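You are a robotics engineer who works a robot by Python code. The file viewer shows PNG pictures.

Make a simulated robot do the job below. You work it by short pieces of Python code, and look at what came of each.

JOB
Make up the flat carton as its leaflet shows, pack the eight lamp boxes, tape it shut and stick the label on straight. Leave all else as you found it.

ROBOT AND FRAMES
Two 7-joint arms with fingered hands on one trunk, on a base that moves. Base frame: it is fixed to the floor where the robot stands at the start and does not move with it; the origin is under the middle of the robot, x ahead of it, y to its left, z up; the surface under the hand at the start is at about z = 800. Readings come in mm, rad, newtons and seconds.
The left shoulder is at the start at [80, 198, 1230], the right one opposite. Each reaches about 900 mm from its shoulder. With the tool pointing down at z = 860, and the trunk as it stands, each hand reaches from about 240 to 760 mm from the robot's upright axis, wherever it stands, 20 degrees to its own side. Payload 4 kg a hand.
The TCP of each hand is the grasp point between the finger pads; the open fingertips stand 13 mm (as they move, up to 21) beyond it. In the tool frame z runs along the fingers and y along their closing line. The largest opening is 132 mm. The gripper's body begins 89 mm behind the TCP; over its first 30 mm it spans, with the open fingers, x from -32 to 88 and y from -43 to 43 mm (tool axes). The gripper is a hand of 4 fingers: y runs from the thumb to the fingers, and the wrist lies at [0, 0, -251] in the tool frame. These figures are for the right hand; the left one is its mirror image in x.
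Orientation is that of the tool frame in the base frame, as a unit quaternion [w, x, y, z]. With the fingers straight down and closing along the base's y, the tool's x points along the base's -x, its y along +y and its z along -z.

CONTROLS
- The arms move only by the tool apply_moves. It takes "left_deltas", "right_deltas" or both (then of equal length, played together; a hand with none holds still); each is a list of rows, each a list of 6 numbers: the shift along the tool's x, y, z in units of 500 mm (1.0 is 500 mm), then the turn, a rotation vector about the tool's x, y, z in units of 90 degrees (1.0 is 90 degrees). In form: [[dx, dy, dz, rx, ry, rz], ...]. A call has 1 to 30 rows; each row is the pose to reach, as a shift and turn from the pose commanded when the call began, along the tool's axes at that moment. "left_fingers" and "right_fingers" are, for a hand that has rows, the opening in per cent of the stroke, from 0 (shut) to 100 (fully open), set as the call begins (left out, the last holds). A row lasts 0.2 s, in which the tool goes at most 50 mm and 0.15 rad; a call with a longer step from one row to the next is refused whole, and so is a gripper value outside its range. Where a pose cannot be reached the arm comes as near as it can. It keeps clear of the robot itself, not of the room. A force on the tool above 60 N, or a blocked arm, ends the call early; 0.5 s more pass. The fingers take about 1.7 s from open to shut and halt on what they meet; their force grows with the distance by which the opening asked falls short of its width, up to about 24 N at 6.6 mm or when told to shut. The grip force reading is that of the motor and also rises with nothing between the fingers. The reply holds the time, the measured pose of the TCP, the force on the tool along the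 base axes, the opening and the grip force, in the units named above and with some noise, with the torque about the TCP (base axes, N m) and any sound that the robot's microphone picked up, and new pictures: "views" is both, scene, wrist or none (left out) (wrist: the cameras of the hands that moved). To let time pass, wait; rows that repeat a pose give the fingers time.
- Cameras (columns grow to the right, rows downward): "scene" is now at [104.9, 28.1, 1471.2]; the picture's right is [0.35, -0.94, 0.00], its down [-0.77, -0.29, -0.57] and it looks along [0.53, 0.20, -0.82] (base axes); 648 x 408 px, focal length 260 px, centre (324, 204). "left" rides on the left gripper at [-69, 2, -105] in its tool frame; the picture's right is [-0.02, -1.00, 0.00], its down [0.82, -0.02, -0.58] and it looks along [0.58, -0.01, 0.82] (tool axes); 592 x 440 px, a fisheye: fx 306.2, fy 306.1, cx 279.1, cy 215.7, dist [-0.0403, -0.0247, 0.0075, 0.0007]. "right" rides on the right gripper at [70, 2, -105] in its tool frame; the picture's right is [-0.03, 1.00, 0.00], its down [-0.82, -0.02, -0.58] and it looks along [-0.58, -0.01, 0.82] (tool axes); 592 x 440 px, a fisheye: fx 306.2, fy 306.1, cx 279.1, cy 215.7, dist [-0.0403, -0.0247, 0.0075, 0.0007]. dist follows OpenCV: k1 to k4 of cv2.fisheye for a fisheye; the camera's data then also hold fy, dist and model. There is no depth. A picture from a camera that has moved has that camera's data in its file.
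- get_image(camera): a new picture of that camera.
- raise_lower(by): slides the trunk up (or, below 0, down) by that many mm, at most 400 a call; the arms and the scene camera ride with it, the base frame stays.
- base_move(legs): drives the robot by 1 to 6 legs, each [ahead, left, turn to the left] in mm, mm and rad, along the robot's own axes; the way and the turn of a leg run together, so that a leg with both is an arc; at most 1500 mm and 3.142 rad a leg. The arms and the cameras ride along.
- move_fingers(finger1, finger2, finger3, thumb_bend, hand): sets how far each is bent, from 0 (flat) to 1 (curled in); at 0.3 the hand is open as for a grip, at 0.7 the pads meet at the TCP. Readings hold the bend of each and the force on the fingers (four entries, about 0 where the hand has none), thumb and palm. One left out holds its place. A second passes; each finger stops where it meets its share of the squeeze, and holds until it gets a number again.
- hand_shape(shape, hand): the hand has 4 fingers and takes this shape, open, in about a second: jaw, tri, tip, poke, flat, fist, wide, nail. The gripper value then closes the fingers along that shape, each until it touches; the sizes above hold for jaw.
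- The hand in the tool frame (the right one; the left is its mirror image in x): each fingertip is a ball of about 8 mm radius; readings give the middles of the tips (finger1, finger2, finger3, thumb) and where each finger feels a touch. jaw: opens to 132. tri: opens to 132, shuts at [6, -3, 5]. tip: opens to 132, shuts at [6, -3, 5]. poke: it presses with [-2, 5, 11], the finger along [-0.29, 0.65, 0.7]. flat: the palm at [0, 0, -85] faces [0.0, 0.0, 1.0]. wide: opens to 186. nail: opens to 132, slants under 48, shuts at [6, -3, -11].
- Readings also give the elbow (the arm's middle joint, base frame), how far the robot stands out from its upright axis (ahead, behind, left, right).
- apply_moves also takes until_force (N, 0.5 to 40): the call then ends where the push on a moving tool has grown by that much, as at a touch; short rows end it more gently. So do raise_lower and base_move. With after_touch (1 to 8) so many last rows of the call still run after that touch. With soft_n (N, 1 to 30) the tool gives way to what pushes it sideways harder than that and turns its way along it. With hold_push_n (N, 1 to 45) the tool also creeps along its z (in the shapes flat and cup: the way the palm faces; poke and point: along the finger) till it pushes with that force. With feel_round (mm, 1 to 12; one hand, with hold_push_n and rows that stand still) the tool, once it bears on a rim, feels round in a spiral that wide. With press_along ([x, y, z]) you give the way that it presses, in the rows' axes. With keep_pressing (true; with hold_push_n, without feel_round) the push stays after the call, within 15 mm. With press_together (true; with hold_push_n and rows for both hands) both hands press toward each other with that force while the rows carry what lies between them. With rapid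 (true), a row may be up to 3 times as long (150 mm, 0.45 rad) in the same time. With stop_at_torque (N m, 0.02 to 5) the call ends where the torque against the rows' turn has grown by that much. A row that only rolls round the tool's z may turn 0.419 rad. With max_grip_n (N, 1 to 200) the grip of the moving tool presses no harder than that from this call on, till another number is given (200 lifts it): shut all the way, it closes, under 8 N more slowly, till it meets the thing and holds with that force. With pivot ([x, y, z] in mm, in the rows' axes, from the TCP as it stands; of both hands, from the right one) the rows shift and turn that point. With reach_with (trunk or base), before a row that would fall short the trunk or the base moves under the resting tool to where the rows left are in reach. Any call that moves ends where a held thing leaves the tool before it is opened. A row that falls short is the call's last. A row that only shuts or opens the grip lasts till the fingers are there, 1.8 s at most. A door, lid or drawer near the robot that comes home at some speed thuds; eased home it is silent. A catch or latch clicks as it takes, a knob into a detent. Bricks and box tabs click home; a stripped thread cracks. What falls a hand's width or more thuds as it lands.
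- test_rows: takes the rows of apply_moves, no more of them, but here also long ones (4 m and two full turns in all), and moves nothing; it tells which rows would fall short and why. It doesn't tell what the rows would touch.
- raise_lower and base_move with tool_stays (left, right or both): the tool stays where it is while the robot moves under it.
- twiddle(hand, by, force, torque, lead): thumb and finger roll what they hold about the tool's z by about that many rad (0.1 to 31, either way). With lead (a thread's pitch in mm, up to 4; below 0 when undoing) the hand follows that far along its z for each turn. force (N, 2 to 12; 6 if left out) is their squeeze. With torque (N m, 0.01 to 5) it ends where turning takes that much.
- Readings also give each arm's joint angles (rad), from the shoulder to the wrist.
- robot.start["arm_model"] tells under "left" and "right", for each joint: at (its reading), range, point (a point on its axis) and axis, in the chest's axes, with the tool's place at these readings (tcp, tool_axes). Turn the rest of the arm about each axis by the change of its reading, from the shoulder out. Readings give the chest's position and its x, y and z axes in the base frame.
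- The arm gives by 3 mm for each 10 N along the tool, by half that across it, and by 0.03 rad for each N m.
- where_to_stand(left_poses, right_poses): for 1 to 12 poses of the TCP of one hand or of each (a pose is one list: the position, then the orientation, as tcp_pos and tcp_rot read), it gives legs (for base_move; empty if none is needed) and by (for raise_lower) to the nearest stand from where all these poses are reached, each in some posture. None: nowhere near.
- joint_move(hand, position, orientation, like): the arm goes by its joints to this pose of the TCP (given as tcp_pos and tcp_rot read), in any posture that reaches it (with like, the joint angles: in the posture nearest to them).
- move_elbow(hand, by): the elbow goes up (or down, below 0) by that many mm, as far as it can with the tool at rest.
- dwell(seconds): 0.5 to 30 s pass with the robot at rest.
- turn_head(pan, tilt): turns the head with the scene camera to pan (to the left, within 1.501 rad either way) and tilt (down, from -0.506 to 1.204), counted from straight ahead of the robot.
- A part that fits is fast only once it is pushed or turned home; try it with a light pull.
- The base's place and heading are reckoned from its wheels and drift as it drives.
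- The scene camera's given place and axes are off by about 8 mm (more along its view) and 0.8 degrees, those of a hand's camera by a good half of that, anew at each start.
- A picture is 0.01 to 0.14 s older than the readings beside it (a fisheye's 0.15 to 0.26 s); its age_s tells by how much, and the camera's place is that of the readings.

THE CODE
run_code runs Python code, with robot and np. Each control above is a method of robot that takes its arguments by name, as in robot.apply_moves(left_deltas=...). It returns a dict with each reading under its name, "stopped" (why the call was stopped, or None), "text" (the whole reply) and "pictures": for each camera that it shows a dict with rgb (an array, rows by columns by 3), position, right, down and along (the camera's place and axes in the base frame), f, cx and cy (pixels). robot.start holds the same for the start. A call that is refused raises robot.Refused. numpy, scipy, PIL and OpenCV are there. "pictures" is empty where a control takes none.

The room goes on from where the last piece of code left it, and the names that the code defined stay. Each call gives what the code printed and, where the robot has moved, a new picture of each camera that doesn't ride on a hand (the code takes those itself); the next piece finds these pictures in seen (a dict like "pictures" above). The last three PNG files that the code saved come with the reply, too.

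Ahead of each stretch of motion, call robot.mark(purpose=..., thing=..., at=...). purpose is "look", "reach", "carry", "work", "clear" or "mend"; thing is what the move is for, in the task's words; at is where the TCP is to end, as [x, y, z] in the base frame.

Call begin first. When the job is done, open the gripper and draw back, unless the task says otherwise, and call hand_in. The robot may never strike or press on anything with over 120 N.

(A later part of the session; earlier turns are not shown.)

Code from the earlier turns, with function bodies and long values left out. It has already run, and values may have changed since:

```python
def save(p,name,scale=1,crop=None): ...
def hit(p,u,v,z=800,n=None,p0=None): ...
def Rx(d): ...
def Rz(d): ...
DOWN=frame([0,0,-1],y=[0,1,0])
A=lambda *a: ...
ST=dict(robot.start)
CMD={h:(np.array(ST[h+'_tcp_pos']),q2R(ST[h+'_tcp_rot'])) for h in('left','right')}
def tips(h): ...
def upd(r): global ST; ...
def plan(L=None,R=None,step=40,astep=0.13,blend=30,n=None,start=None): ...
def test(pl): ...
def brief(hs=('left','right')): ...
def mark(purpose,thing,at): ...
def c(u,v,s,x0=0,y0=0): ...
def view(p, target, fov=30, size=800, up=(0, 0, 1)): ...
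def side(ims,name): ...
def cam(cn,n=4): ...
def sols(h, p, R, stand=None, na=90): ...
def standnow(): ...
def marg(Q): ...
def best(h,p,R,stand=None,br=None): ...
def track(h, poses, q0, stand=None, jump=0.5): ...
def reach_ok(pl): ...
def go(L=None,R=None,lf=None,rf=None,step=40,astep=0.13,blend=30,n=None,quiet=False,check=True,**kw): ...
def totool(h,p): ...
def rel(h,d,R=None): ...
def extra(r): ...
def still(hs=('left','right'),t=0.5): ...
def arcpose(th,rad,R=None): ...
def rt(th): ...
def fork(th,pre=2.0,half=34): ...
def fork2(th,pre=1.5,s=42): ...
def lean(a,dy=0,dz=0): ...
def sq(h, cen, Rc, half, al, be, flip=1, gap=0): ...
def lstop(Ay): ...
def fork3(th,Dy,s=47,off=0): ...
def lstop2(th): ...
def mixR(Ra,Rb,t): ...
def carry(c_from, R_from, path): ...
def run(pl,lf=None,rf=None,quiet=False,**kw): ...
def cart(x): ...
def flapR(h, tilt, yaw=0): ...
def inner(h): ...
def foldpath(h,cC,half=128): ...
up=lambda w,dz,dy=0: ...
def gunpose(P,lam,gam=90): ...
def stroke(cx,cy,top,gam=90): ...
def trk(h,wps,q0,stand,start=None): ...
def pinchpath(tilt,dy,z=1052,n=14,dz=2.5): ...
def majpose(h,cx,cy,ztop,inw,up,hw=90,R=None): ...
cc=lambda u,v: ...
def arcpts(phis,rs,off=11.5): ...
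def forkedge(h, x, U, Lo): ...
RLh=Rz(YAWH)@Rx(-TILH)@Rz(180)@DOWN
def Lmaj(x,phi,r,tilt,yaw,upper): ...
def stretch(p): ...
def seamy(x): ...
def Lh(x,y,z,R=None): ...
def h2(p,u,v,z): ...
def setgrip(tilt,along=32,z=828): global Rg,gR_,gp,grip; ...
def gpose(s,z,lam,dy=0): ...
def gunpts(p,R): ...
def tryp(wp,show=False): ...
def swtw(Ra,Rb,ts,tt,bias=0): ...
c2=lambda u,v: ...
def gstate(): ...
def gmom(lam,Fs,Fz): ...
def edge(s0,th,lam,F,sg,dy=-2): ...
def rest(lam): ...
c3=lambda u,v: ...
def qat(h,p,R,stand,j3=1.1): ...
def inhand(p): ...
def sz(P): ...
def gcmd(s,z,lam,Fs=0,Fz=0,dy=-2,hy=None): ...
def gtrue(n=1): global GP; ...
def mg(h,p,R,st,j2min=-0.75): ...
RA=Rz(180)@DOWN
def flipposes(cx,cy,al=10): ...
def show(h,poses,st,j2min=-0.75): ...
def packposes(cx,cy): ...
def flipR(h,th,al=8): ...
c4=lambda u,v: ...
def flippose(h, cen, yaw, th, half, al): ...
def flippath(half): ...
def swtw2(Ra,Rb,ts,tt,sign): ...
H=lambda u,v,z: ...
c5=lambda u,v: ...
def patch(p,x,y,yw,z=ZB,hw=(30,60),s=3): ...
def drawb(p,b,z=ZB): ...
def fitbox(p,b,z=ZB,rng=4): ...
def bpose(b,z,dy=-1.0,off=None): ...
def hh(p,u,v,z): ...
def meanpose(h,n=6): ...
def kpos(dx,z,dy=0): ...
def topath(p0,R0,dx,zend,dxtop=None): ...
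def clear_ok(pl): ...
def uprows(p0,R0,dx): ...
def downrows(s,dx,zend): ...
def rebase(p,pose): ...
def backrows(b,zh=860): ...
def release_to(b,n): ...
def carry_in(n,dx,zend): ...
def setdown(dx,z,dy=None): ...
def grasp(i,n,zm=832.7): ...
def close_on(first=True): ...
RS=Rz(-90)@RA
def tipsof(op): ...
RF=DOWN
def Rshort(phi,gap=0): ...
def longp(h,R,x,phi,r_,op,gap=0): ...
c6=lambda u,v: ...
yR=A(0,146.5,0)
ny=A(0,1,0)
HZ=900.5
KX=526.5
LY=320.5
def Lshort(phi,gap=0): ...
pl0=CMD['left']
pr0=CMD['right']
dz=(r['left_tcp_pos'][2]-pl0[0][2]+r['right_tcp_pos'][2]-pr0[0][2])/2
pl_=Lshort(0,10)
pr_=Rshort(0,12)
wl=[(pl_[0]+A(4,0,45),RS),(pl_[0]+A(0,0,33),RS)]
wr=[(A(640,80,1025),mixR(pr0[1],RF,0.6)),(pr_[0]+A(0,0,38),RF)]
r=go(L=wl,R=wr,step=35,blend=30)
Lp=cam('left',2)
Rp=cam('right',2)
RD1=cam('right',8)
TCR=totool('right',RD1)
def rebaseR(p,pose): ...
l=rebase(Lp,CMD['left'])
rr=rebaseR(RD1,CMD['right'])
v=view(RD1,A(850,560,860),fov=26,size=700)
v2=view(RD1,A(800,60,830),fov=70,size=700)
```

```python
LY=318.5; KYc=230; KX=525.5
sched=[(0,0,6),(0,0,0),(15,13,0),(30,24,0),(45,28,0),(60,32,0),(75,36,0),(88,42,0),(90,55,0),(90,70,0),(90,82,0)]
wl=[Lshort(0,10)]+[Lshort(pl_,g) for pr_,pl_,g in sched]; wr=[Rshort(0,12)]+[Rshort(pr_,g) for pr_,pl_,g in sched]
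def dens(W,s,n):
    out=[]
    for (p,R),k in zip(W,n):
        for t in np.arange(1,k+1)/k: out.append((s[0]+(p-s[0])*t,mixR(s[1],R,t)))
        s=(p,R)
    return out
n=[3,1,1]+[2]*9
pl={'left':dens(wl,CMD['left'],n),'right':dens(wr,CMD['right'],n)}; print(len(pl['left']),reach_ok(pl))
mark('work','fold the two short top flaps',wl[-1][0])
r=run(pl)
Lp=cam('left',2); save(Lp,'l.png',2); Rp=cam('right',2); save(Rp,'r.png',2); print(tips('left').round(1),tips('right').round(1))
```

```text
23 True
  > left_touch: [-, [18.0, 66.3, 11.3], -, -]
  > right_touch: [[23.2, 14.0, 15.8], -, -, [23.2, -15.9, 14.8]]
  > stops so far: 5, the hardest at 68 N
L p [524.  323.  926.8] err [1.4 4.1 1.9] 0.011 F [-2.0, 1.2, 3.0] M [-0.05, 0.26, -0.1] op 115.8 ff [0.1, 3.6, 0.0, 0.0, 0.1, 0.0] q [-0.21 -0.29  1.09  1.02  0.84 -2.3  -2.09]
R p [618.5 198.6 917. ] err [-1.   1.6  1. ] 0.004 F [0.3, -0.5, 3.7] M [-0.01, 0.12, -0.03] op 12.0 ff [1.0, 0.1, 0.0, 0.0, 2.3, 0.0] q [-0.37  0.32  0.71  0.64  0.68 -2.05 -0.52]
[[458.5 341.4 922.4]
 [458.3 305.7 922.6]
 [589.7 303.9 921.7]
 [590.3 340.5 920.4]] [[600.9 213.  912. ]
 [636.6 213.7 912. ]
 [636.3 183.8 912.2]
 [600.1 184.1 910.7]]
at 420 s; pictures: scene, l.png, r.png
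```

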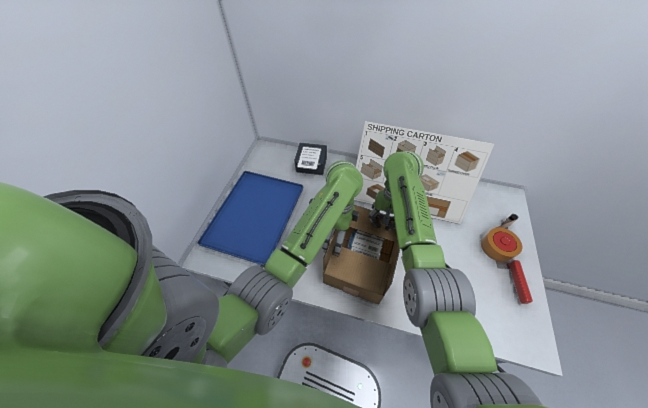

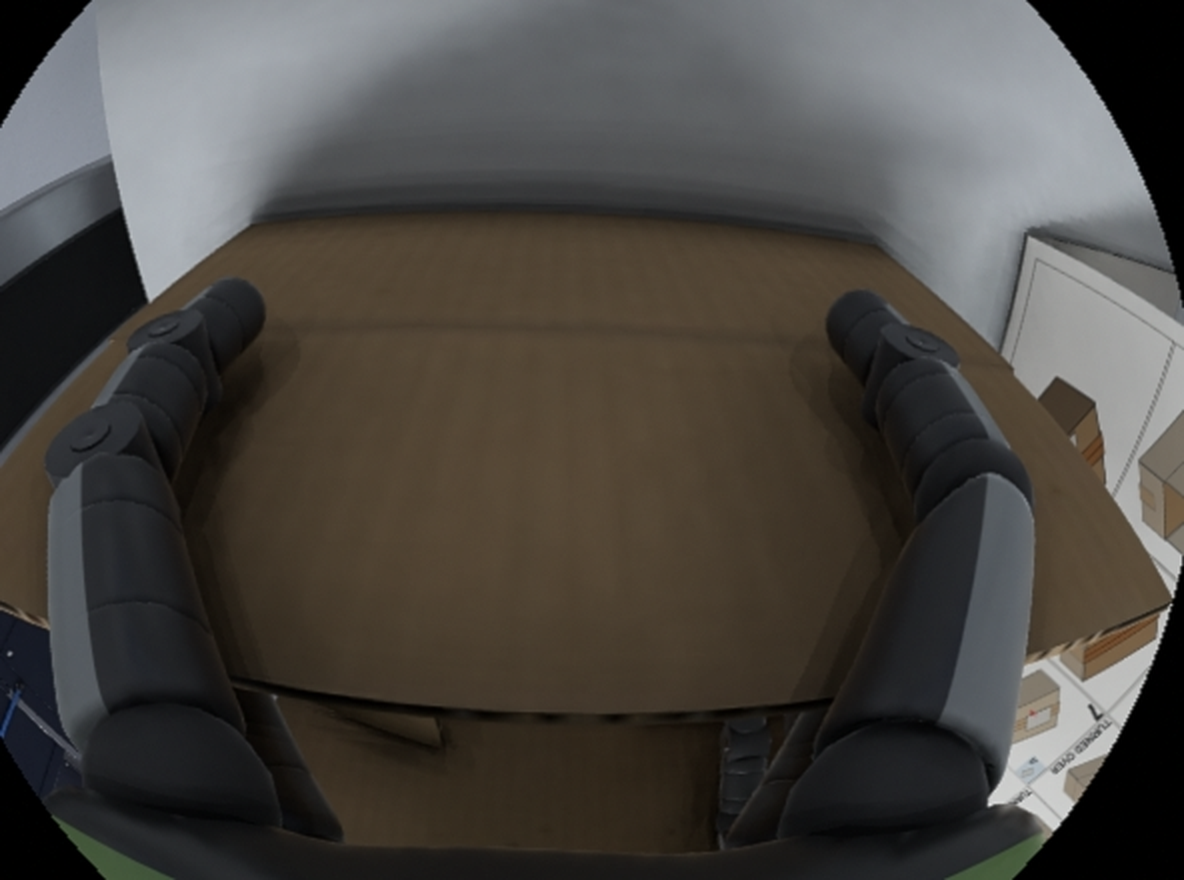

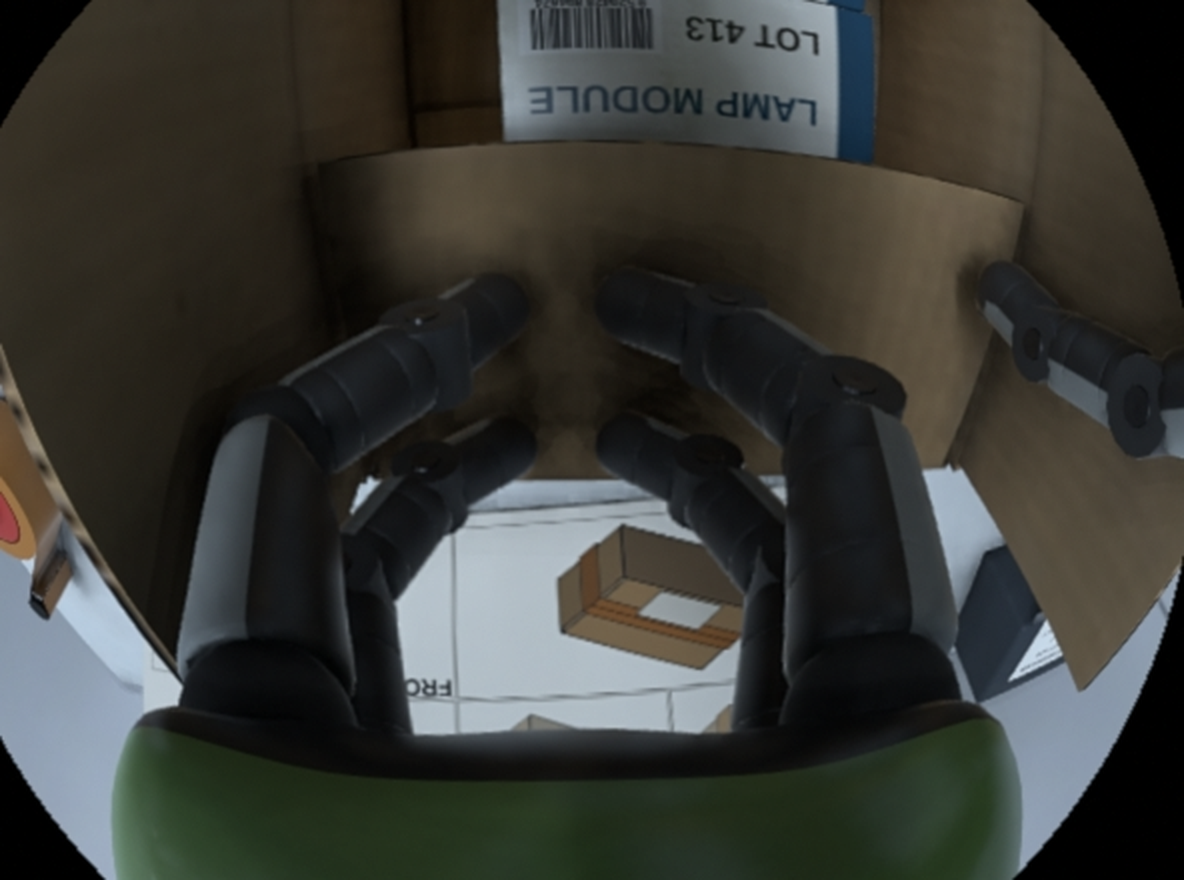

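```python
r=go(L=[(Lshort(90)[0]+A(1,0,-3),RS)],step=5)
Rp=cam('right',2); save(Rp,'r.png',2); Lp=cam('left',2); save(Lp,'l.png',2); print(tips('left').round(1)); brief(['right'])
```

```text
> left_touch: [-, [17.5, 69.8, 13.4], [16.8, -70.3, 12.8], -]
  > right_touch: [[23.0, 13.5, 15.6], -, -, -]
  > stops so far: 5, the hardest at 68 N
L p [526.4 320.8 913.6] err [1.4 1.9 0.6] 0.005 F [-2.6, 0.9, 4.0] M [-0.06, 0.15, -0.07] op 115.8 ff [0.0, 3.6, 1.6, 0.0, 0.1, 0.0] q [-0.21 -0.27  1.04  1.02  0.81 -2.25 -2.12]
[[460.8 338.9 908.9]
 [460.1 303.1 908.6]
 [592.2 302.1 908.8]
 [592.6 338.7 907.5]]
R p [619.1 198.3 916.8] err [-0.4  1.3  0.8] 0.004 F [-0.9, -1.5, 1.6] M [0.02, 0.02, 0.0] op 13.0 ff [1.6, 0.0, 0.0, 0.0, 0.0, 0.1] q [-0.37  0.32  0.7   0.64  0.68 -2.05 -0.52]
at 421 s; pictures: scene, r.png, l.png
```

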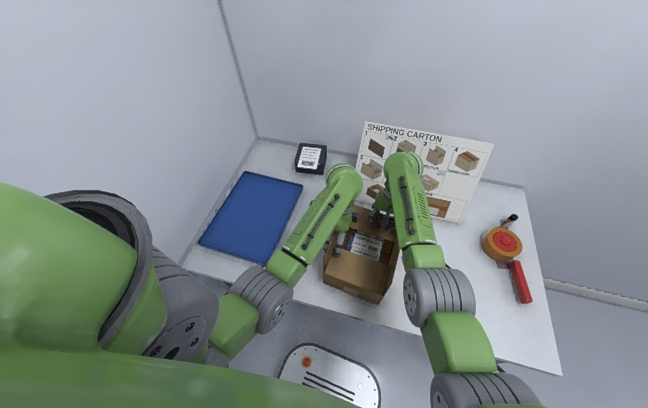

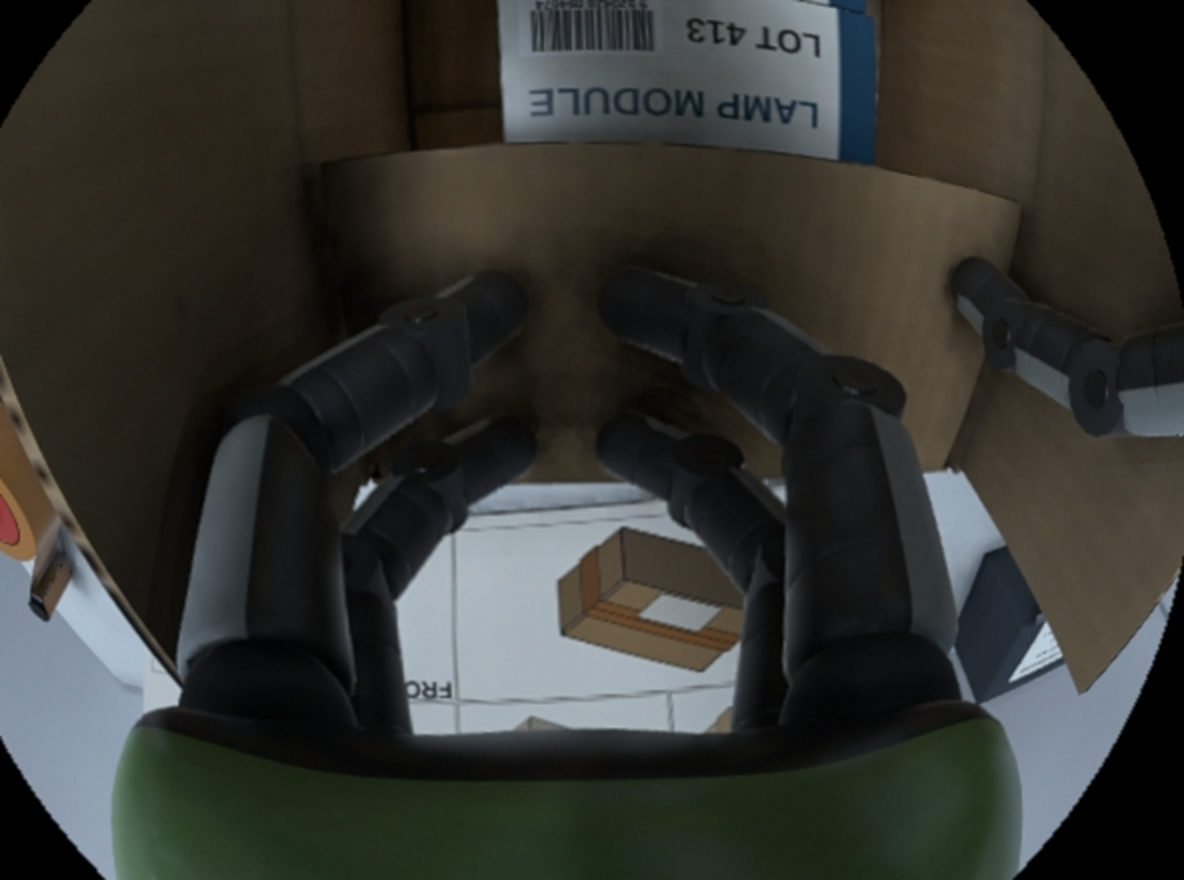

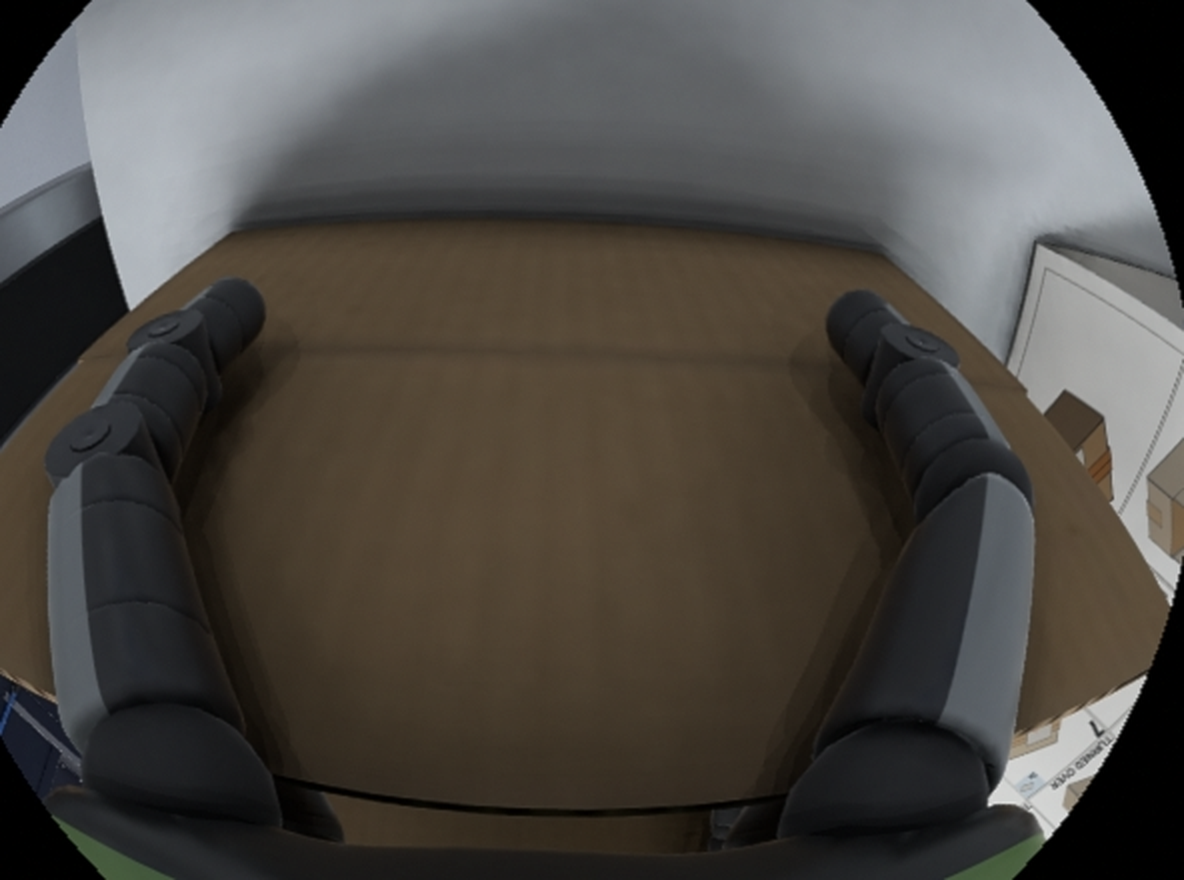

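```python
def longp(h,R,x,phi,r_,op,gap=0):
    sg=1 if h=='left' else -1; f=np.radians(phi)
    Hh=A(x,KYc+sg*90,903.5); e=A(0,-sg*np.sin(f),np.cos(f)); n_=A(0,sg*np.cos(f),np.sin(f))
    T=tipsof(op)@R.T; dn=T@n_; w_=np.exp(-(dn-dn.min())/4); cc_=(T*w_[:,None]).sum(0)/w_.sum()
    return (Hh+e*(r_-cc_@e)+n_*(10.5+gap-dn.min())-A(T[:,0].mean(),0,0),R)
RRl=Rx(47)@DOWN
p0,R0=CMD['right']; ps=longp('right',RRl,560,0,70,4,10)
wr=[(p0+A(0,0,100),R0),(A(585,135,1024),mixR(R0,RRl,0.55)),(ps[0]+A(3,-6,28),mixR(R0,RRl,0.95)),ps]
pl=plan(R=wr,step=33,blend=18)
for p,R in pl['right']: print((tipsof(4)@R.T+p).min(0).round(),(tipsof(4)@R.T+p).max(0).round())
mark('reach','right long top flap',ps[0])
assert reach_ok(pl); r=run(pl,rf=4)
Rp=cam('right',2); save(Rp,'r.png',2); brief(['left'])
```

```text
[602. 186. 942.] [638. 208. 942.]
[602. 186. 973.] [638. 208. 973.]
[ 600.  184. 1004.] [ 636.  206. 1004.]
[ 591.  169. 1012.] [ 627.  190. 1015.]
[ 582.  153. 1013.] [ 618.  173. 1018.]
[ 572.  137. 1014.] [ 608.  157. 1022.]
[ 564.  123. 1009.] [ 600.  142. 1020.]
[ 555.  112. 1000.] [ 591.  129. 1012.]
[547. 102. 987.] [ 583.  118. 1001.]
[542. 105. 958.] [578. 120. 974.]
  > left_touch: [-, [16.9, 70.4, 13.1], [17.2, -70.7, 13.4], -]
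  > stops so far: 5, the hardest at 68 N
R p [559.8 108.7 968.7] err [-0.2  0.1 -0.8] 0.003 F [0.6, 1.1, 0.0] M [0.0, -0.01, 0.0] op 5.4 ff [0.0, 0.0, 0.1, 0.0, 0.0, 0.0] q [ 0.2  -0.14  1.03  0.77  1.62 -2.23 -0.84]
L p [526.8 321.8 913.7] err [1.8 2.9 0.7] 0.005 F [-0.5, 1.3, 5.4] M [-0.09, 0.07, -0.07] op 116.3 ff [0.1, 3.2, 2.4, 0.0, 0.1, 0.0] q [-0.21 -0.28  1.06  1.01  0.8  -2.24 -2.13]
at 424 s; pictures: scene, r.png
```

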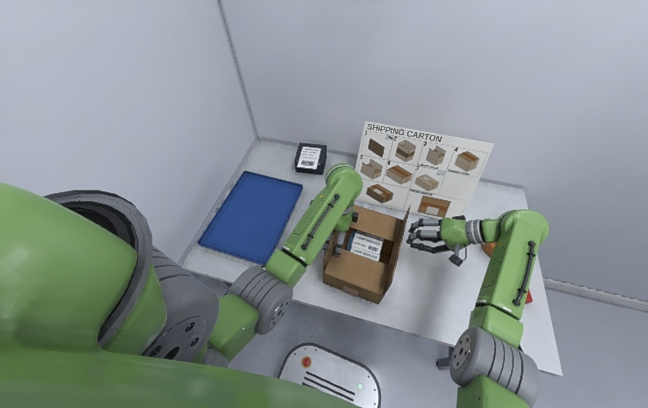

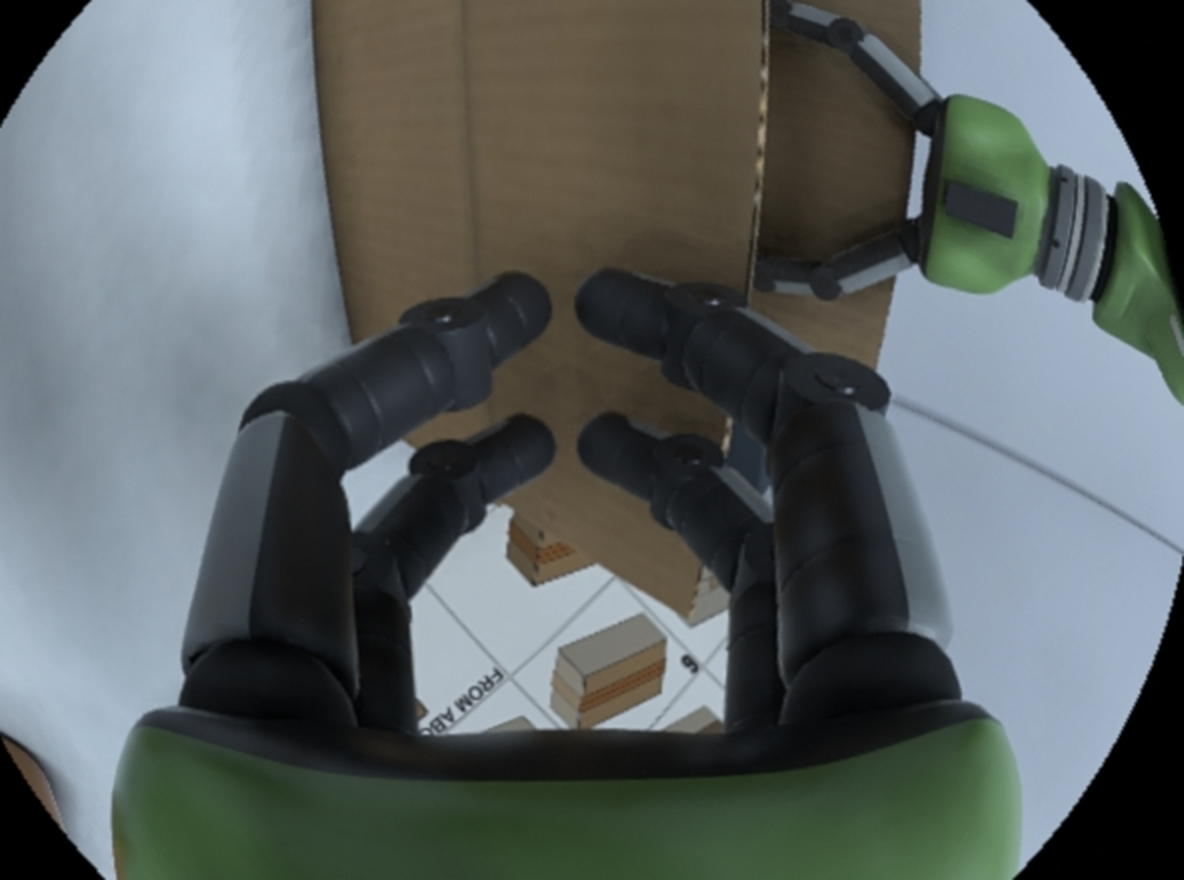

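```python
def rl(phi): return longp('right',RRl,560,phi,70-7*phi/90,4)
mark('work','fold the right long top flap',rl(90)[0])
r=run({'right':[longp('right',RRl,560,0,70,4,4)]+[rl(f) for f in(0,5,11,18,26,34)]}); brief(['left'])
assert np.linalg.norm(ST['right_contact_force'])<16 and not r['stopped']
r=run({'right':[rl(f) for f in(43,52,61,70,78,84,88,90)]}); brief(['left'])
Rp=cam('right',2); save(Rp,'r.png',2); print(tips('right').round(1))
S=cam('scene',4); save(S,'s.png',7,(300,170,430,325))
```

```text
> left_touch: [-, [18.3, 70.7, 12.8], [17.9, -70.5, 12.7], [-8.7, -58.3, -52.6]]
  > right_touch: [[17.7, 6.0, 13.1], [-19.1, 5.2, 12.6], -, -]
  > stops so far: 5, the hardest at 68 N
R p [558.8 159.7 968.2] err [-1.2 -1.9  2.1] 0.006 F [0.4, -7.3, 0.8] M [-0.02, 0.03, -0.04] op 5.4 ff [3.2, 3.5, 0.0, 0.0, 0.0, 0.1] q [ 0.08 -0.17  1.02  0.83  1.54 -2.11 -0.82]
L p [527.  321.4 913.5] err [2.  2.5 0.5] 0.005 F [0.2, 3.0, 4.6] M [-0.12, 0.03, 0.0] op 116.3 ff [0.5, 2.6, 2.6, 0.1, 0.7, 0.0] q [-0.21 -0.28  1.06  1.01  0.8  -2.24 -2.13]
  > left_touch: [-, [17.0, 70.2, 12.8], [17.0, -70.4, 12.8], [-8.6, -61.5, -51.0]]
  > right_touch: [-, -, [-18.6, -31.6, -2.7], [18.8, -13.6, 12.8]]
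  > stops so far: 5, the hardest at 68 N
R p [559.2 208.  928.6] err [-0.8  1.7  3.4] 0.005 F [-1.8, -0.8, 6.4] M [-0.14, -0.01, -0.08] op 4.3 ff [0.0, 0.0, 5.1, 0.0, 2.2, 0.0] q [-0.04 -0.12  0.89  0.82  1.42 -1.9  -0.93]
L p [526.5 321.8 914. ] err [1.5 2.9 1. ] 0.004 F [1.6, 0.4, 2.8] M [-0.07, 0.01, 0.02] op 116.0 ff [0.3, 1.4, 2.0, 0.0, 0.6, 0.0] q [-0.21 -0.28  1.06  1.01  0.8  -2.23 -2.13]
[[541.1 218.9 933.8]
 [577.2 220.3 932.2]
 [577.9 206.1 918.6]
 [540.5 204.7 917.8]]
at 428 s; pictures: scene, r.png, s.png
```

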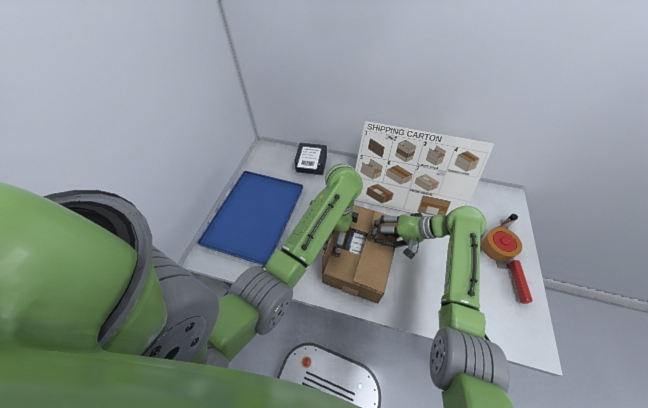

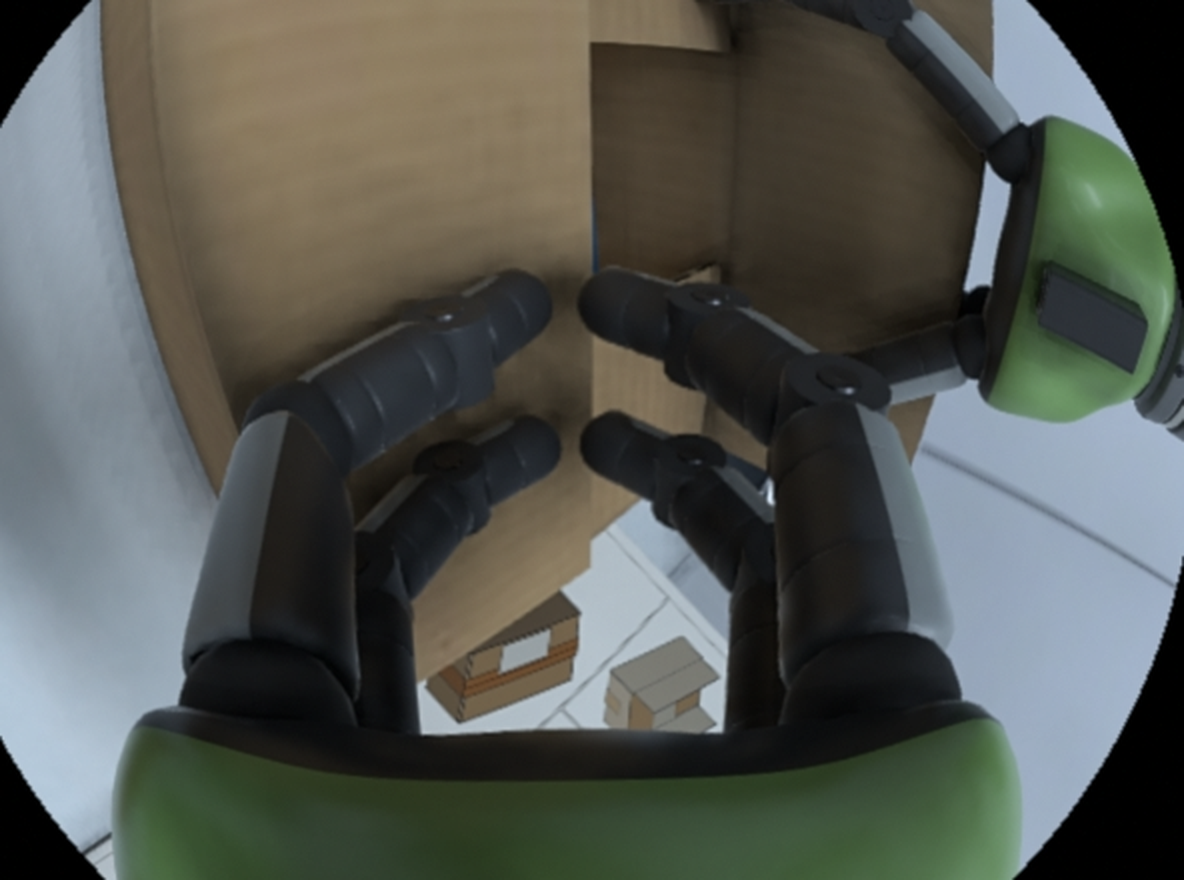

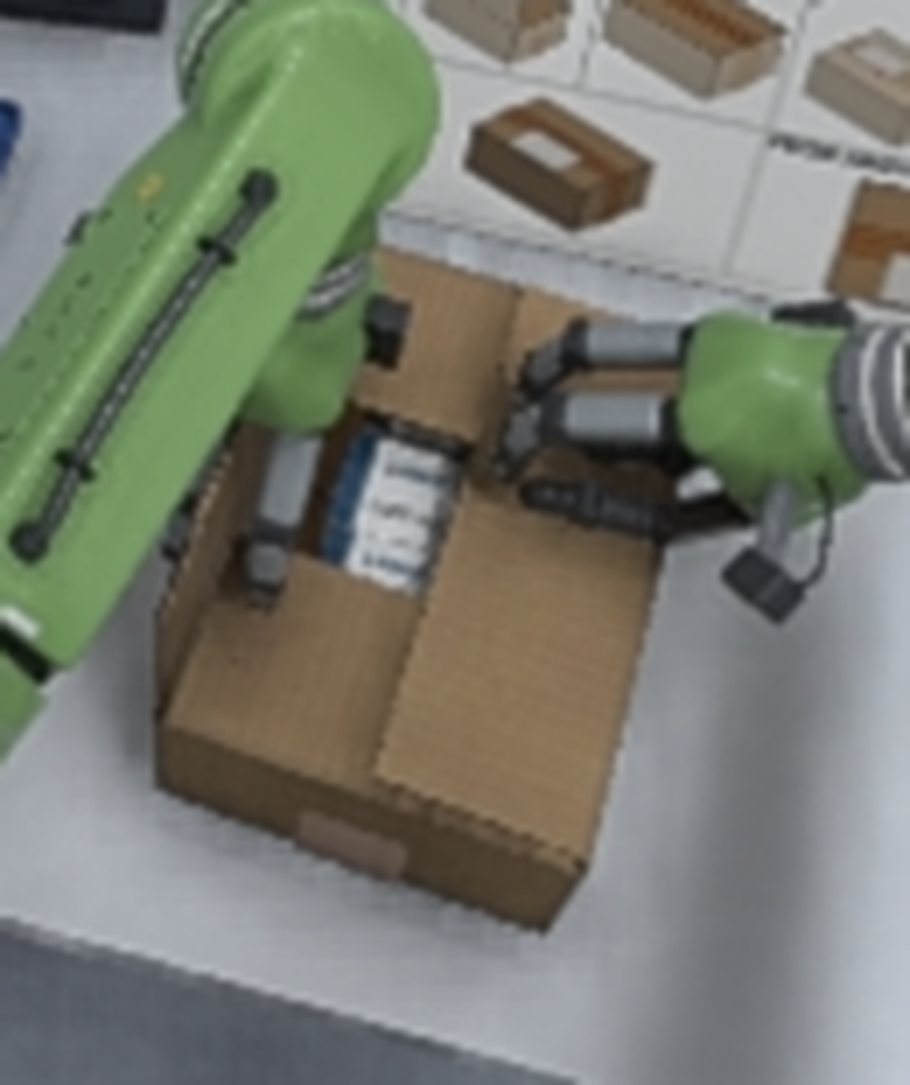

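```python
r=go(R=[(CMD['right'][0]+A(0,2,-5),Rx(43)@DOWN)],step=3,astep=0.04); print(tips('right').round(1))
c6=lambda u,v: c(u,v,7,300,170)
for nm,uv,z in [('NL',(160,720),903),('NR',(590,862),903),('seamN',(378,778),909),('seamF',(520,288),909),('left top N',(157,600),994),('bot NL',(157,785),800.5),('bot NR',(545,932),800.5)]:
    print(nm,hit(S,*c6(*uv),z=z).round(1))
Rp=cam('right',2); save(Rp,'r.png',2)
```

```text
> left_touch: [-, [16.3, 70.4, 13.2], [17.0, -69.0, 13.9], [-10.1, -60.6, -50.2]]
  > right_touch: [-, -, [-18.1, -31.3, -2.7], [19.3, -15.3, 12.5]]
  > stops so far: 5, the hardest at 68 N
R p [561.5 210.8 924.5] err [1.5 2.5 4.3] 0.008 F [-2.1, -0.1, 7.0] M [-0.13, -0.04, -0.03] op 6.0 ff [0.0, 0.0, 4.7, 0.0, 2.3, 0.0] q [-0.07 -0.12  0.9   0.83  1.35 -1.89 -0.89]
[[543.4 222.1 928.8]
 [579.5 223.3 927.3]
 [580.  207.4 914. ]
 [542.3 205.5 912.6]]
NL [394.8 327.8 903. ]
NR [400.5 146.9 903. ]
seamN [401.2 235.7 909. ]
seamF [653.  240.8 909. ]
left top N [407.3 333.4 994. ]
bot NL [400.  331.6 800.5]
bot NR [399.  147.  800.5]
at 429 s; pictures: scene, r.png
```

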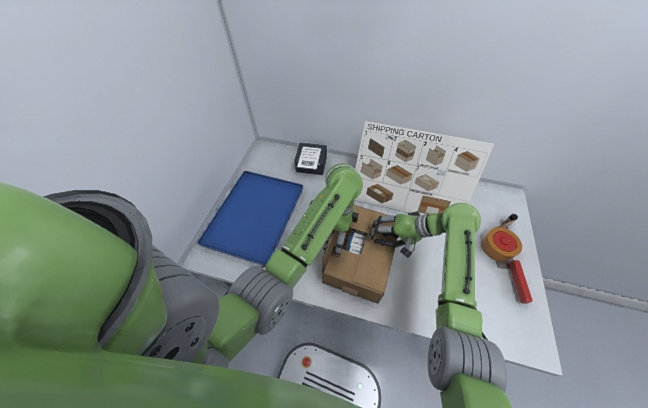

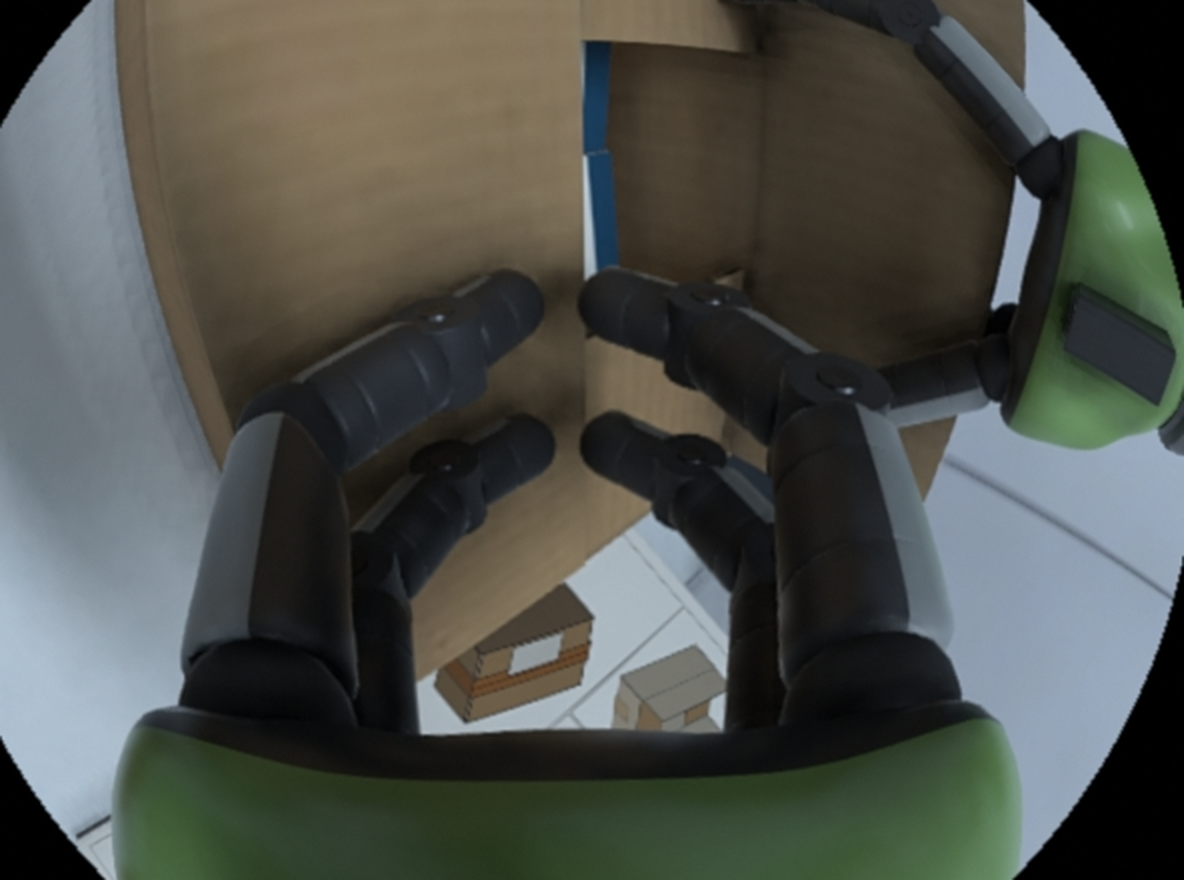

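```python
KYc=235; XH=466
p0,R0=CMD['left']; ps=longp('left',RLh,XH,0,66,4,12)
wl=[(p0+A(0,3,30),R0),(p0+A(0,3,102),R0),(A(510,372,1016),mixR(R0,RLh,0.3)),(A(485,380,995),mixR(R0,RLh,0.65)),ps]
pl=plan(L=wl,step=33,astep=0.14,blend=15); pl['right']=[(CMD['right'][0]+A(0,0,-2.5),CMD['right'][1])]*len(pl['left'])
m,path=track('left',pl['left'],np.array(ST['left_joint angles']),standnow()); print(len(pl['left']),m,path[:,1].min())
for k,(p,R) in enumerate(pl['left']):
    op=88 if k<5 else max(4,88-12*(k-5)); T=tipsof(op)@R.T+p; print(k,T[:,1].min().round(),T[:,2].min().round(),end=' | ')
print(reach_ok(pl))
```

```text
19 0.18 -0.61
0 304.0 940.0 | 1 304.0 973.0 | 2 304.0 1004.0 | 3 306.0 1007.0 | 4 309.0 1005.0 | 5 312.0 1002.0 | 6 319.0 999.0 | 7 324.0 996.0 | 8 331.0 993.0 | 9 337.0 990.0 | 10 345.0 987.0 | 11 354.0 985.0 | 12 363.0 983.0 | 13 365.0 979.0 | 14 363.0 975.0 | 15 359.0 970.0 | 16 355.0 965.0 | 17 351.0 961.0 | 18 348.0 957.0 | NOT RUN: left hand would fall short: row 16 (row 16: the arm would meet the robot's body; short by 3.0 mm and 0.07 rad; another posture of the arm reaches the last pose; with reach_with the robot looks for a place from which the rows are in reach)
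False
at 429 s; pictures: scene
```

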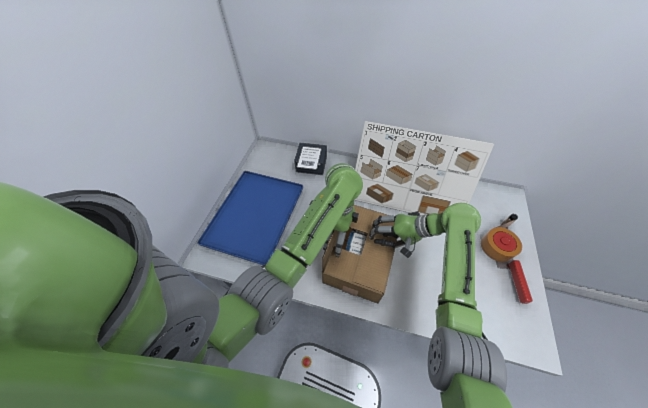

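```python
def RLy(yw): return Rz(yw)@Rx(-38)@RA
def ll(phi,gap=0):
    t=phi/90; return longp('left',RLy(8+27*t**1.5),505-(505-XH)*t**1.5,phi,66+(22*max(0,(phi-55)/35)),4,gap)
XH=468; ps=ll(0,12)
wl=[(p0+A(0,3,30),R0),(p0+A(0,3,104),R0),(A(524,375,1022),mixR(R0,ps[1],0.3)),(A(515,385,1000),mixR(R0,ps[1],0.7)),ps]
pl=plan(L=wl,step=33,astep=0.14,blend=15); pl['right']=[(CMD['right'][0]+A(0,0,-2.5),CMD['right'][1])]*len(pl['left'])
for k,(p,R) in enumerate(pl['left']):
    op=88 if k<5 else max(4,88-12*(k-5)); T=tipsof(op)@R.T+p; print(k,T[:,1].min().round(),T[:,2].min().round(),end=' | ')
fold=[ll(0,5)]+[ll(f) for f in(0,5,11,18,26,34,43,52,61,69,76,82)]
print(test({'left':(pl['left']+fold)[:30]}),track('left',pl['left']+fold,np.array(ST['left_joint angles']),standnow())[0])
```

```text
0 304.0 940.0 | 1 304.0 973.0 | 2 304.0 1005.0 | 3 310.0 1010.0 | 4 316.0 1007.0 | 5 322.0 1005.0 | 6 328.0 1001.0 | 7 332.0 997.0 | 8 338.0 993.0 | 9 344.0 989.0 | 10 351.0 986.0 | 11 358.0 983.0 | 12 363.0 980.0 | 13 360.0 972.0 | 14 356.0 964.0 | 15 348.0 957.0 | left hand would fall short: row 24 (row 24: the arm would meet the robot's body; short by 11.0 mm and 0.035 rad; another posture of the arm reaches the last pose; with reach_with the robot looks for a place from which the rows are in reach) 0.13
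at 429 s; pictures: scene
```

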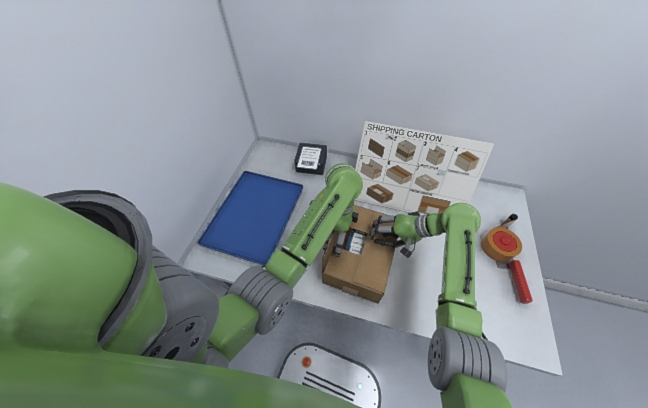

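```python
XH=455; RH2=RLy(-35)
def ll(phi,gap=0):
    t=phi/90; return longp('left',RLy(-15-20*t),485-(485-XH)*t,phi,66+(20*max(0,(phi-55)/35)),4,gap)
ps=ll(0,12)
wl=[(p0+A(0,3,30),R0),(p0+A(0,3,104),R0),(A(520,375,1024),mixR(R0,ps[1],0.3)),(A(500,385,1005),mixR(R0,ps[1],0.7)),ps]
pl=plan(L=wl,step=28,astep=0.12,blend=15); pl['right']=[(CMD['right'][0]+A(0,0,-2.5),CMD['right'][1])]*len(pl['left'])
for k,(p,R) in enumerate(pl['left']):
    op=88 if k<5 else max(4,88-12*(k-5)); T=tipsof(op)@R.T+p; print(k,T[:,1].min().round(),T[:,2].min().round(),end=' | ')
fold=[ll(0,5)]+[ll(f) for f in(0,5,11,18,26,34,43,52,61,69,76,82)]
print(test({'left':(pl['left']+fold)[:30]}),track('left',pl['left']+fold,np.array(ST['left_joint angles']),standnow())[0])
```

```text
0 303.0 935.0 | 1 304.0 962.0 | 2 304.0 989.0 | 3 307.0 1010.0 | 4 315.0 1009.0 | 5 323.0 1007.0 | 6 332.0 1006.0 | 7 337.0 1002.0 | 8 341.0 999.0 | 9 346.0 995.0 | 10 351.0 992.0 | 11 356.0 990.0 | 12 361.0 986.0 | 13 356.0 976.0 | 14 352.0 966.0 | 15 348.0 957.0 | every row is in reach 0.06
at 429 s; pictures: scene
```

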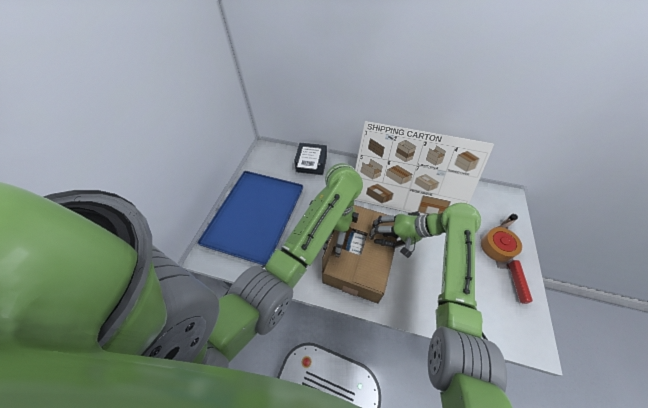

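```python
mark('reach','left long top flap',ps[0])
r=run({h:v[:2] for h,v in pl.items()},quiet=True)
r=run({h:v[2:] for h,v in pl.items()},lf=4)
Rp=cam('right',2); save(Rp,'r.png',2); Lp=cam('left',2); save(Lp,'l.png',2); print(tips('right').round(1))
```

```text
> right_touch: [-, -, [-18.2, -31.8, -2.9], [19.9, -13.4, 12.6]]
  > stops so far: 5, the hardest at 68 N
L p [484.3 366.3 966.4] err [-1.5  3.1 -0.7] 0.003 F [-0.6, 0.7, -0.5] M [0.01, -0.01, -0.02] op 5.1 ff [0.0, 0.0, 0.0, 0.0, 0.1, 0.1] q [ 0.27 -0.39  1.64  0.27  1.46 -2.34 -1.16]
R p [562.  211.1 924.1] err [2.  2.8 6.4] 0.011 F [-2.5, -1.0, 12.7] M [-0.25, -0.08, -0.09] op 5.4 ff [0.0, 0.0, 10.1, 0.0, 2.7, 0.1] q [-0.07 -0.12  0.9   0.83  1.35 -1.88 -0.89]
[[543.9 222.5 928.4]
 [580.  223.6 926.9]
 [580.4 207.4 914.2]
 [543.9 206.4 912.6]]
at 433 s; pictures: scene, r.png, l.png
```

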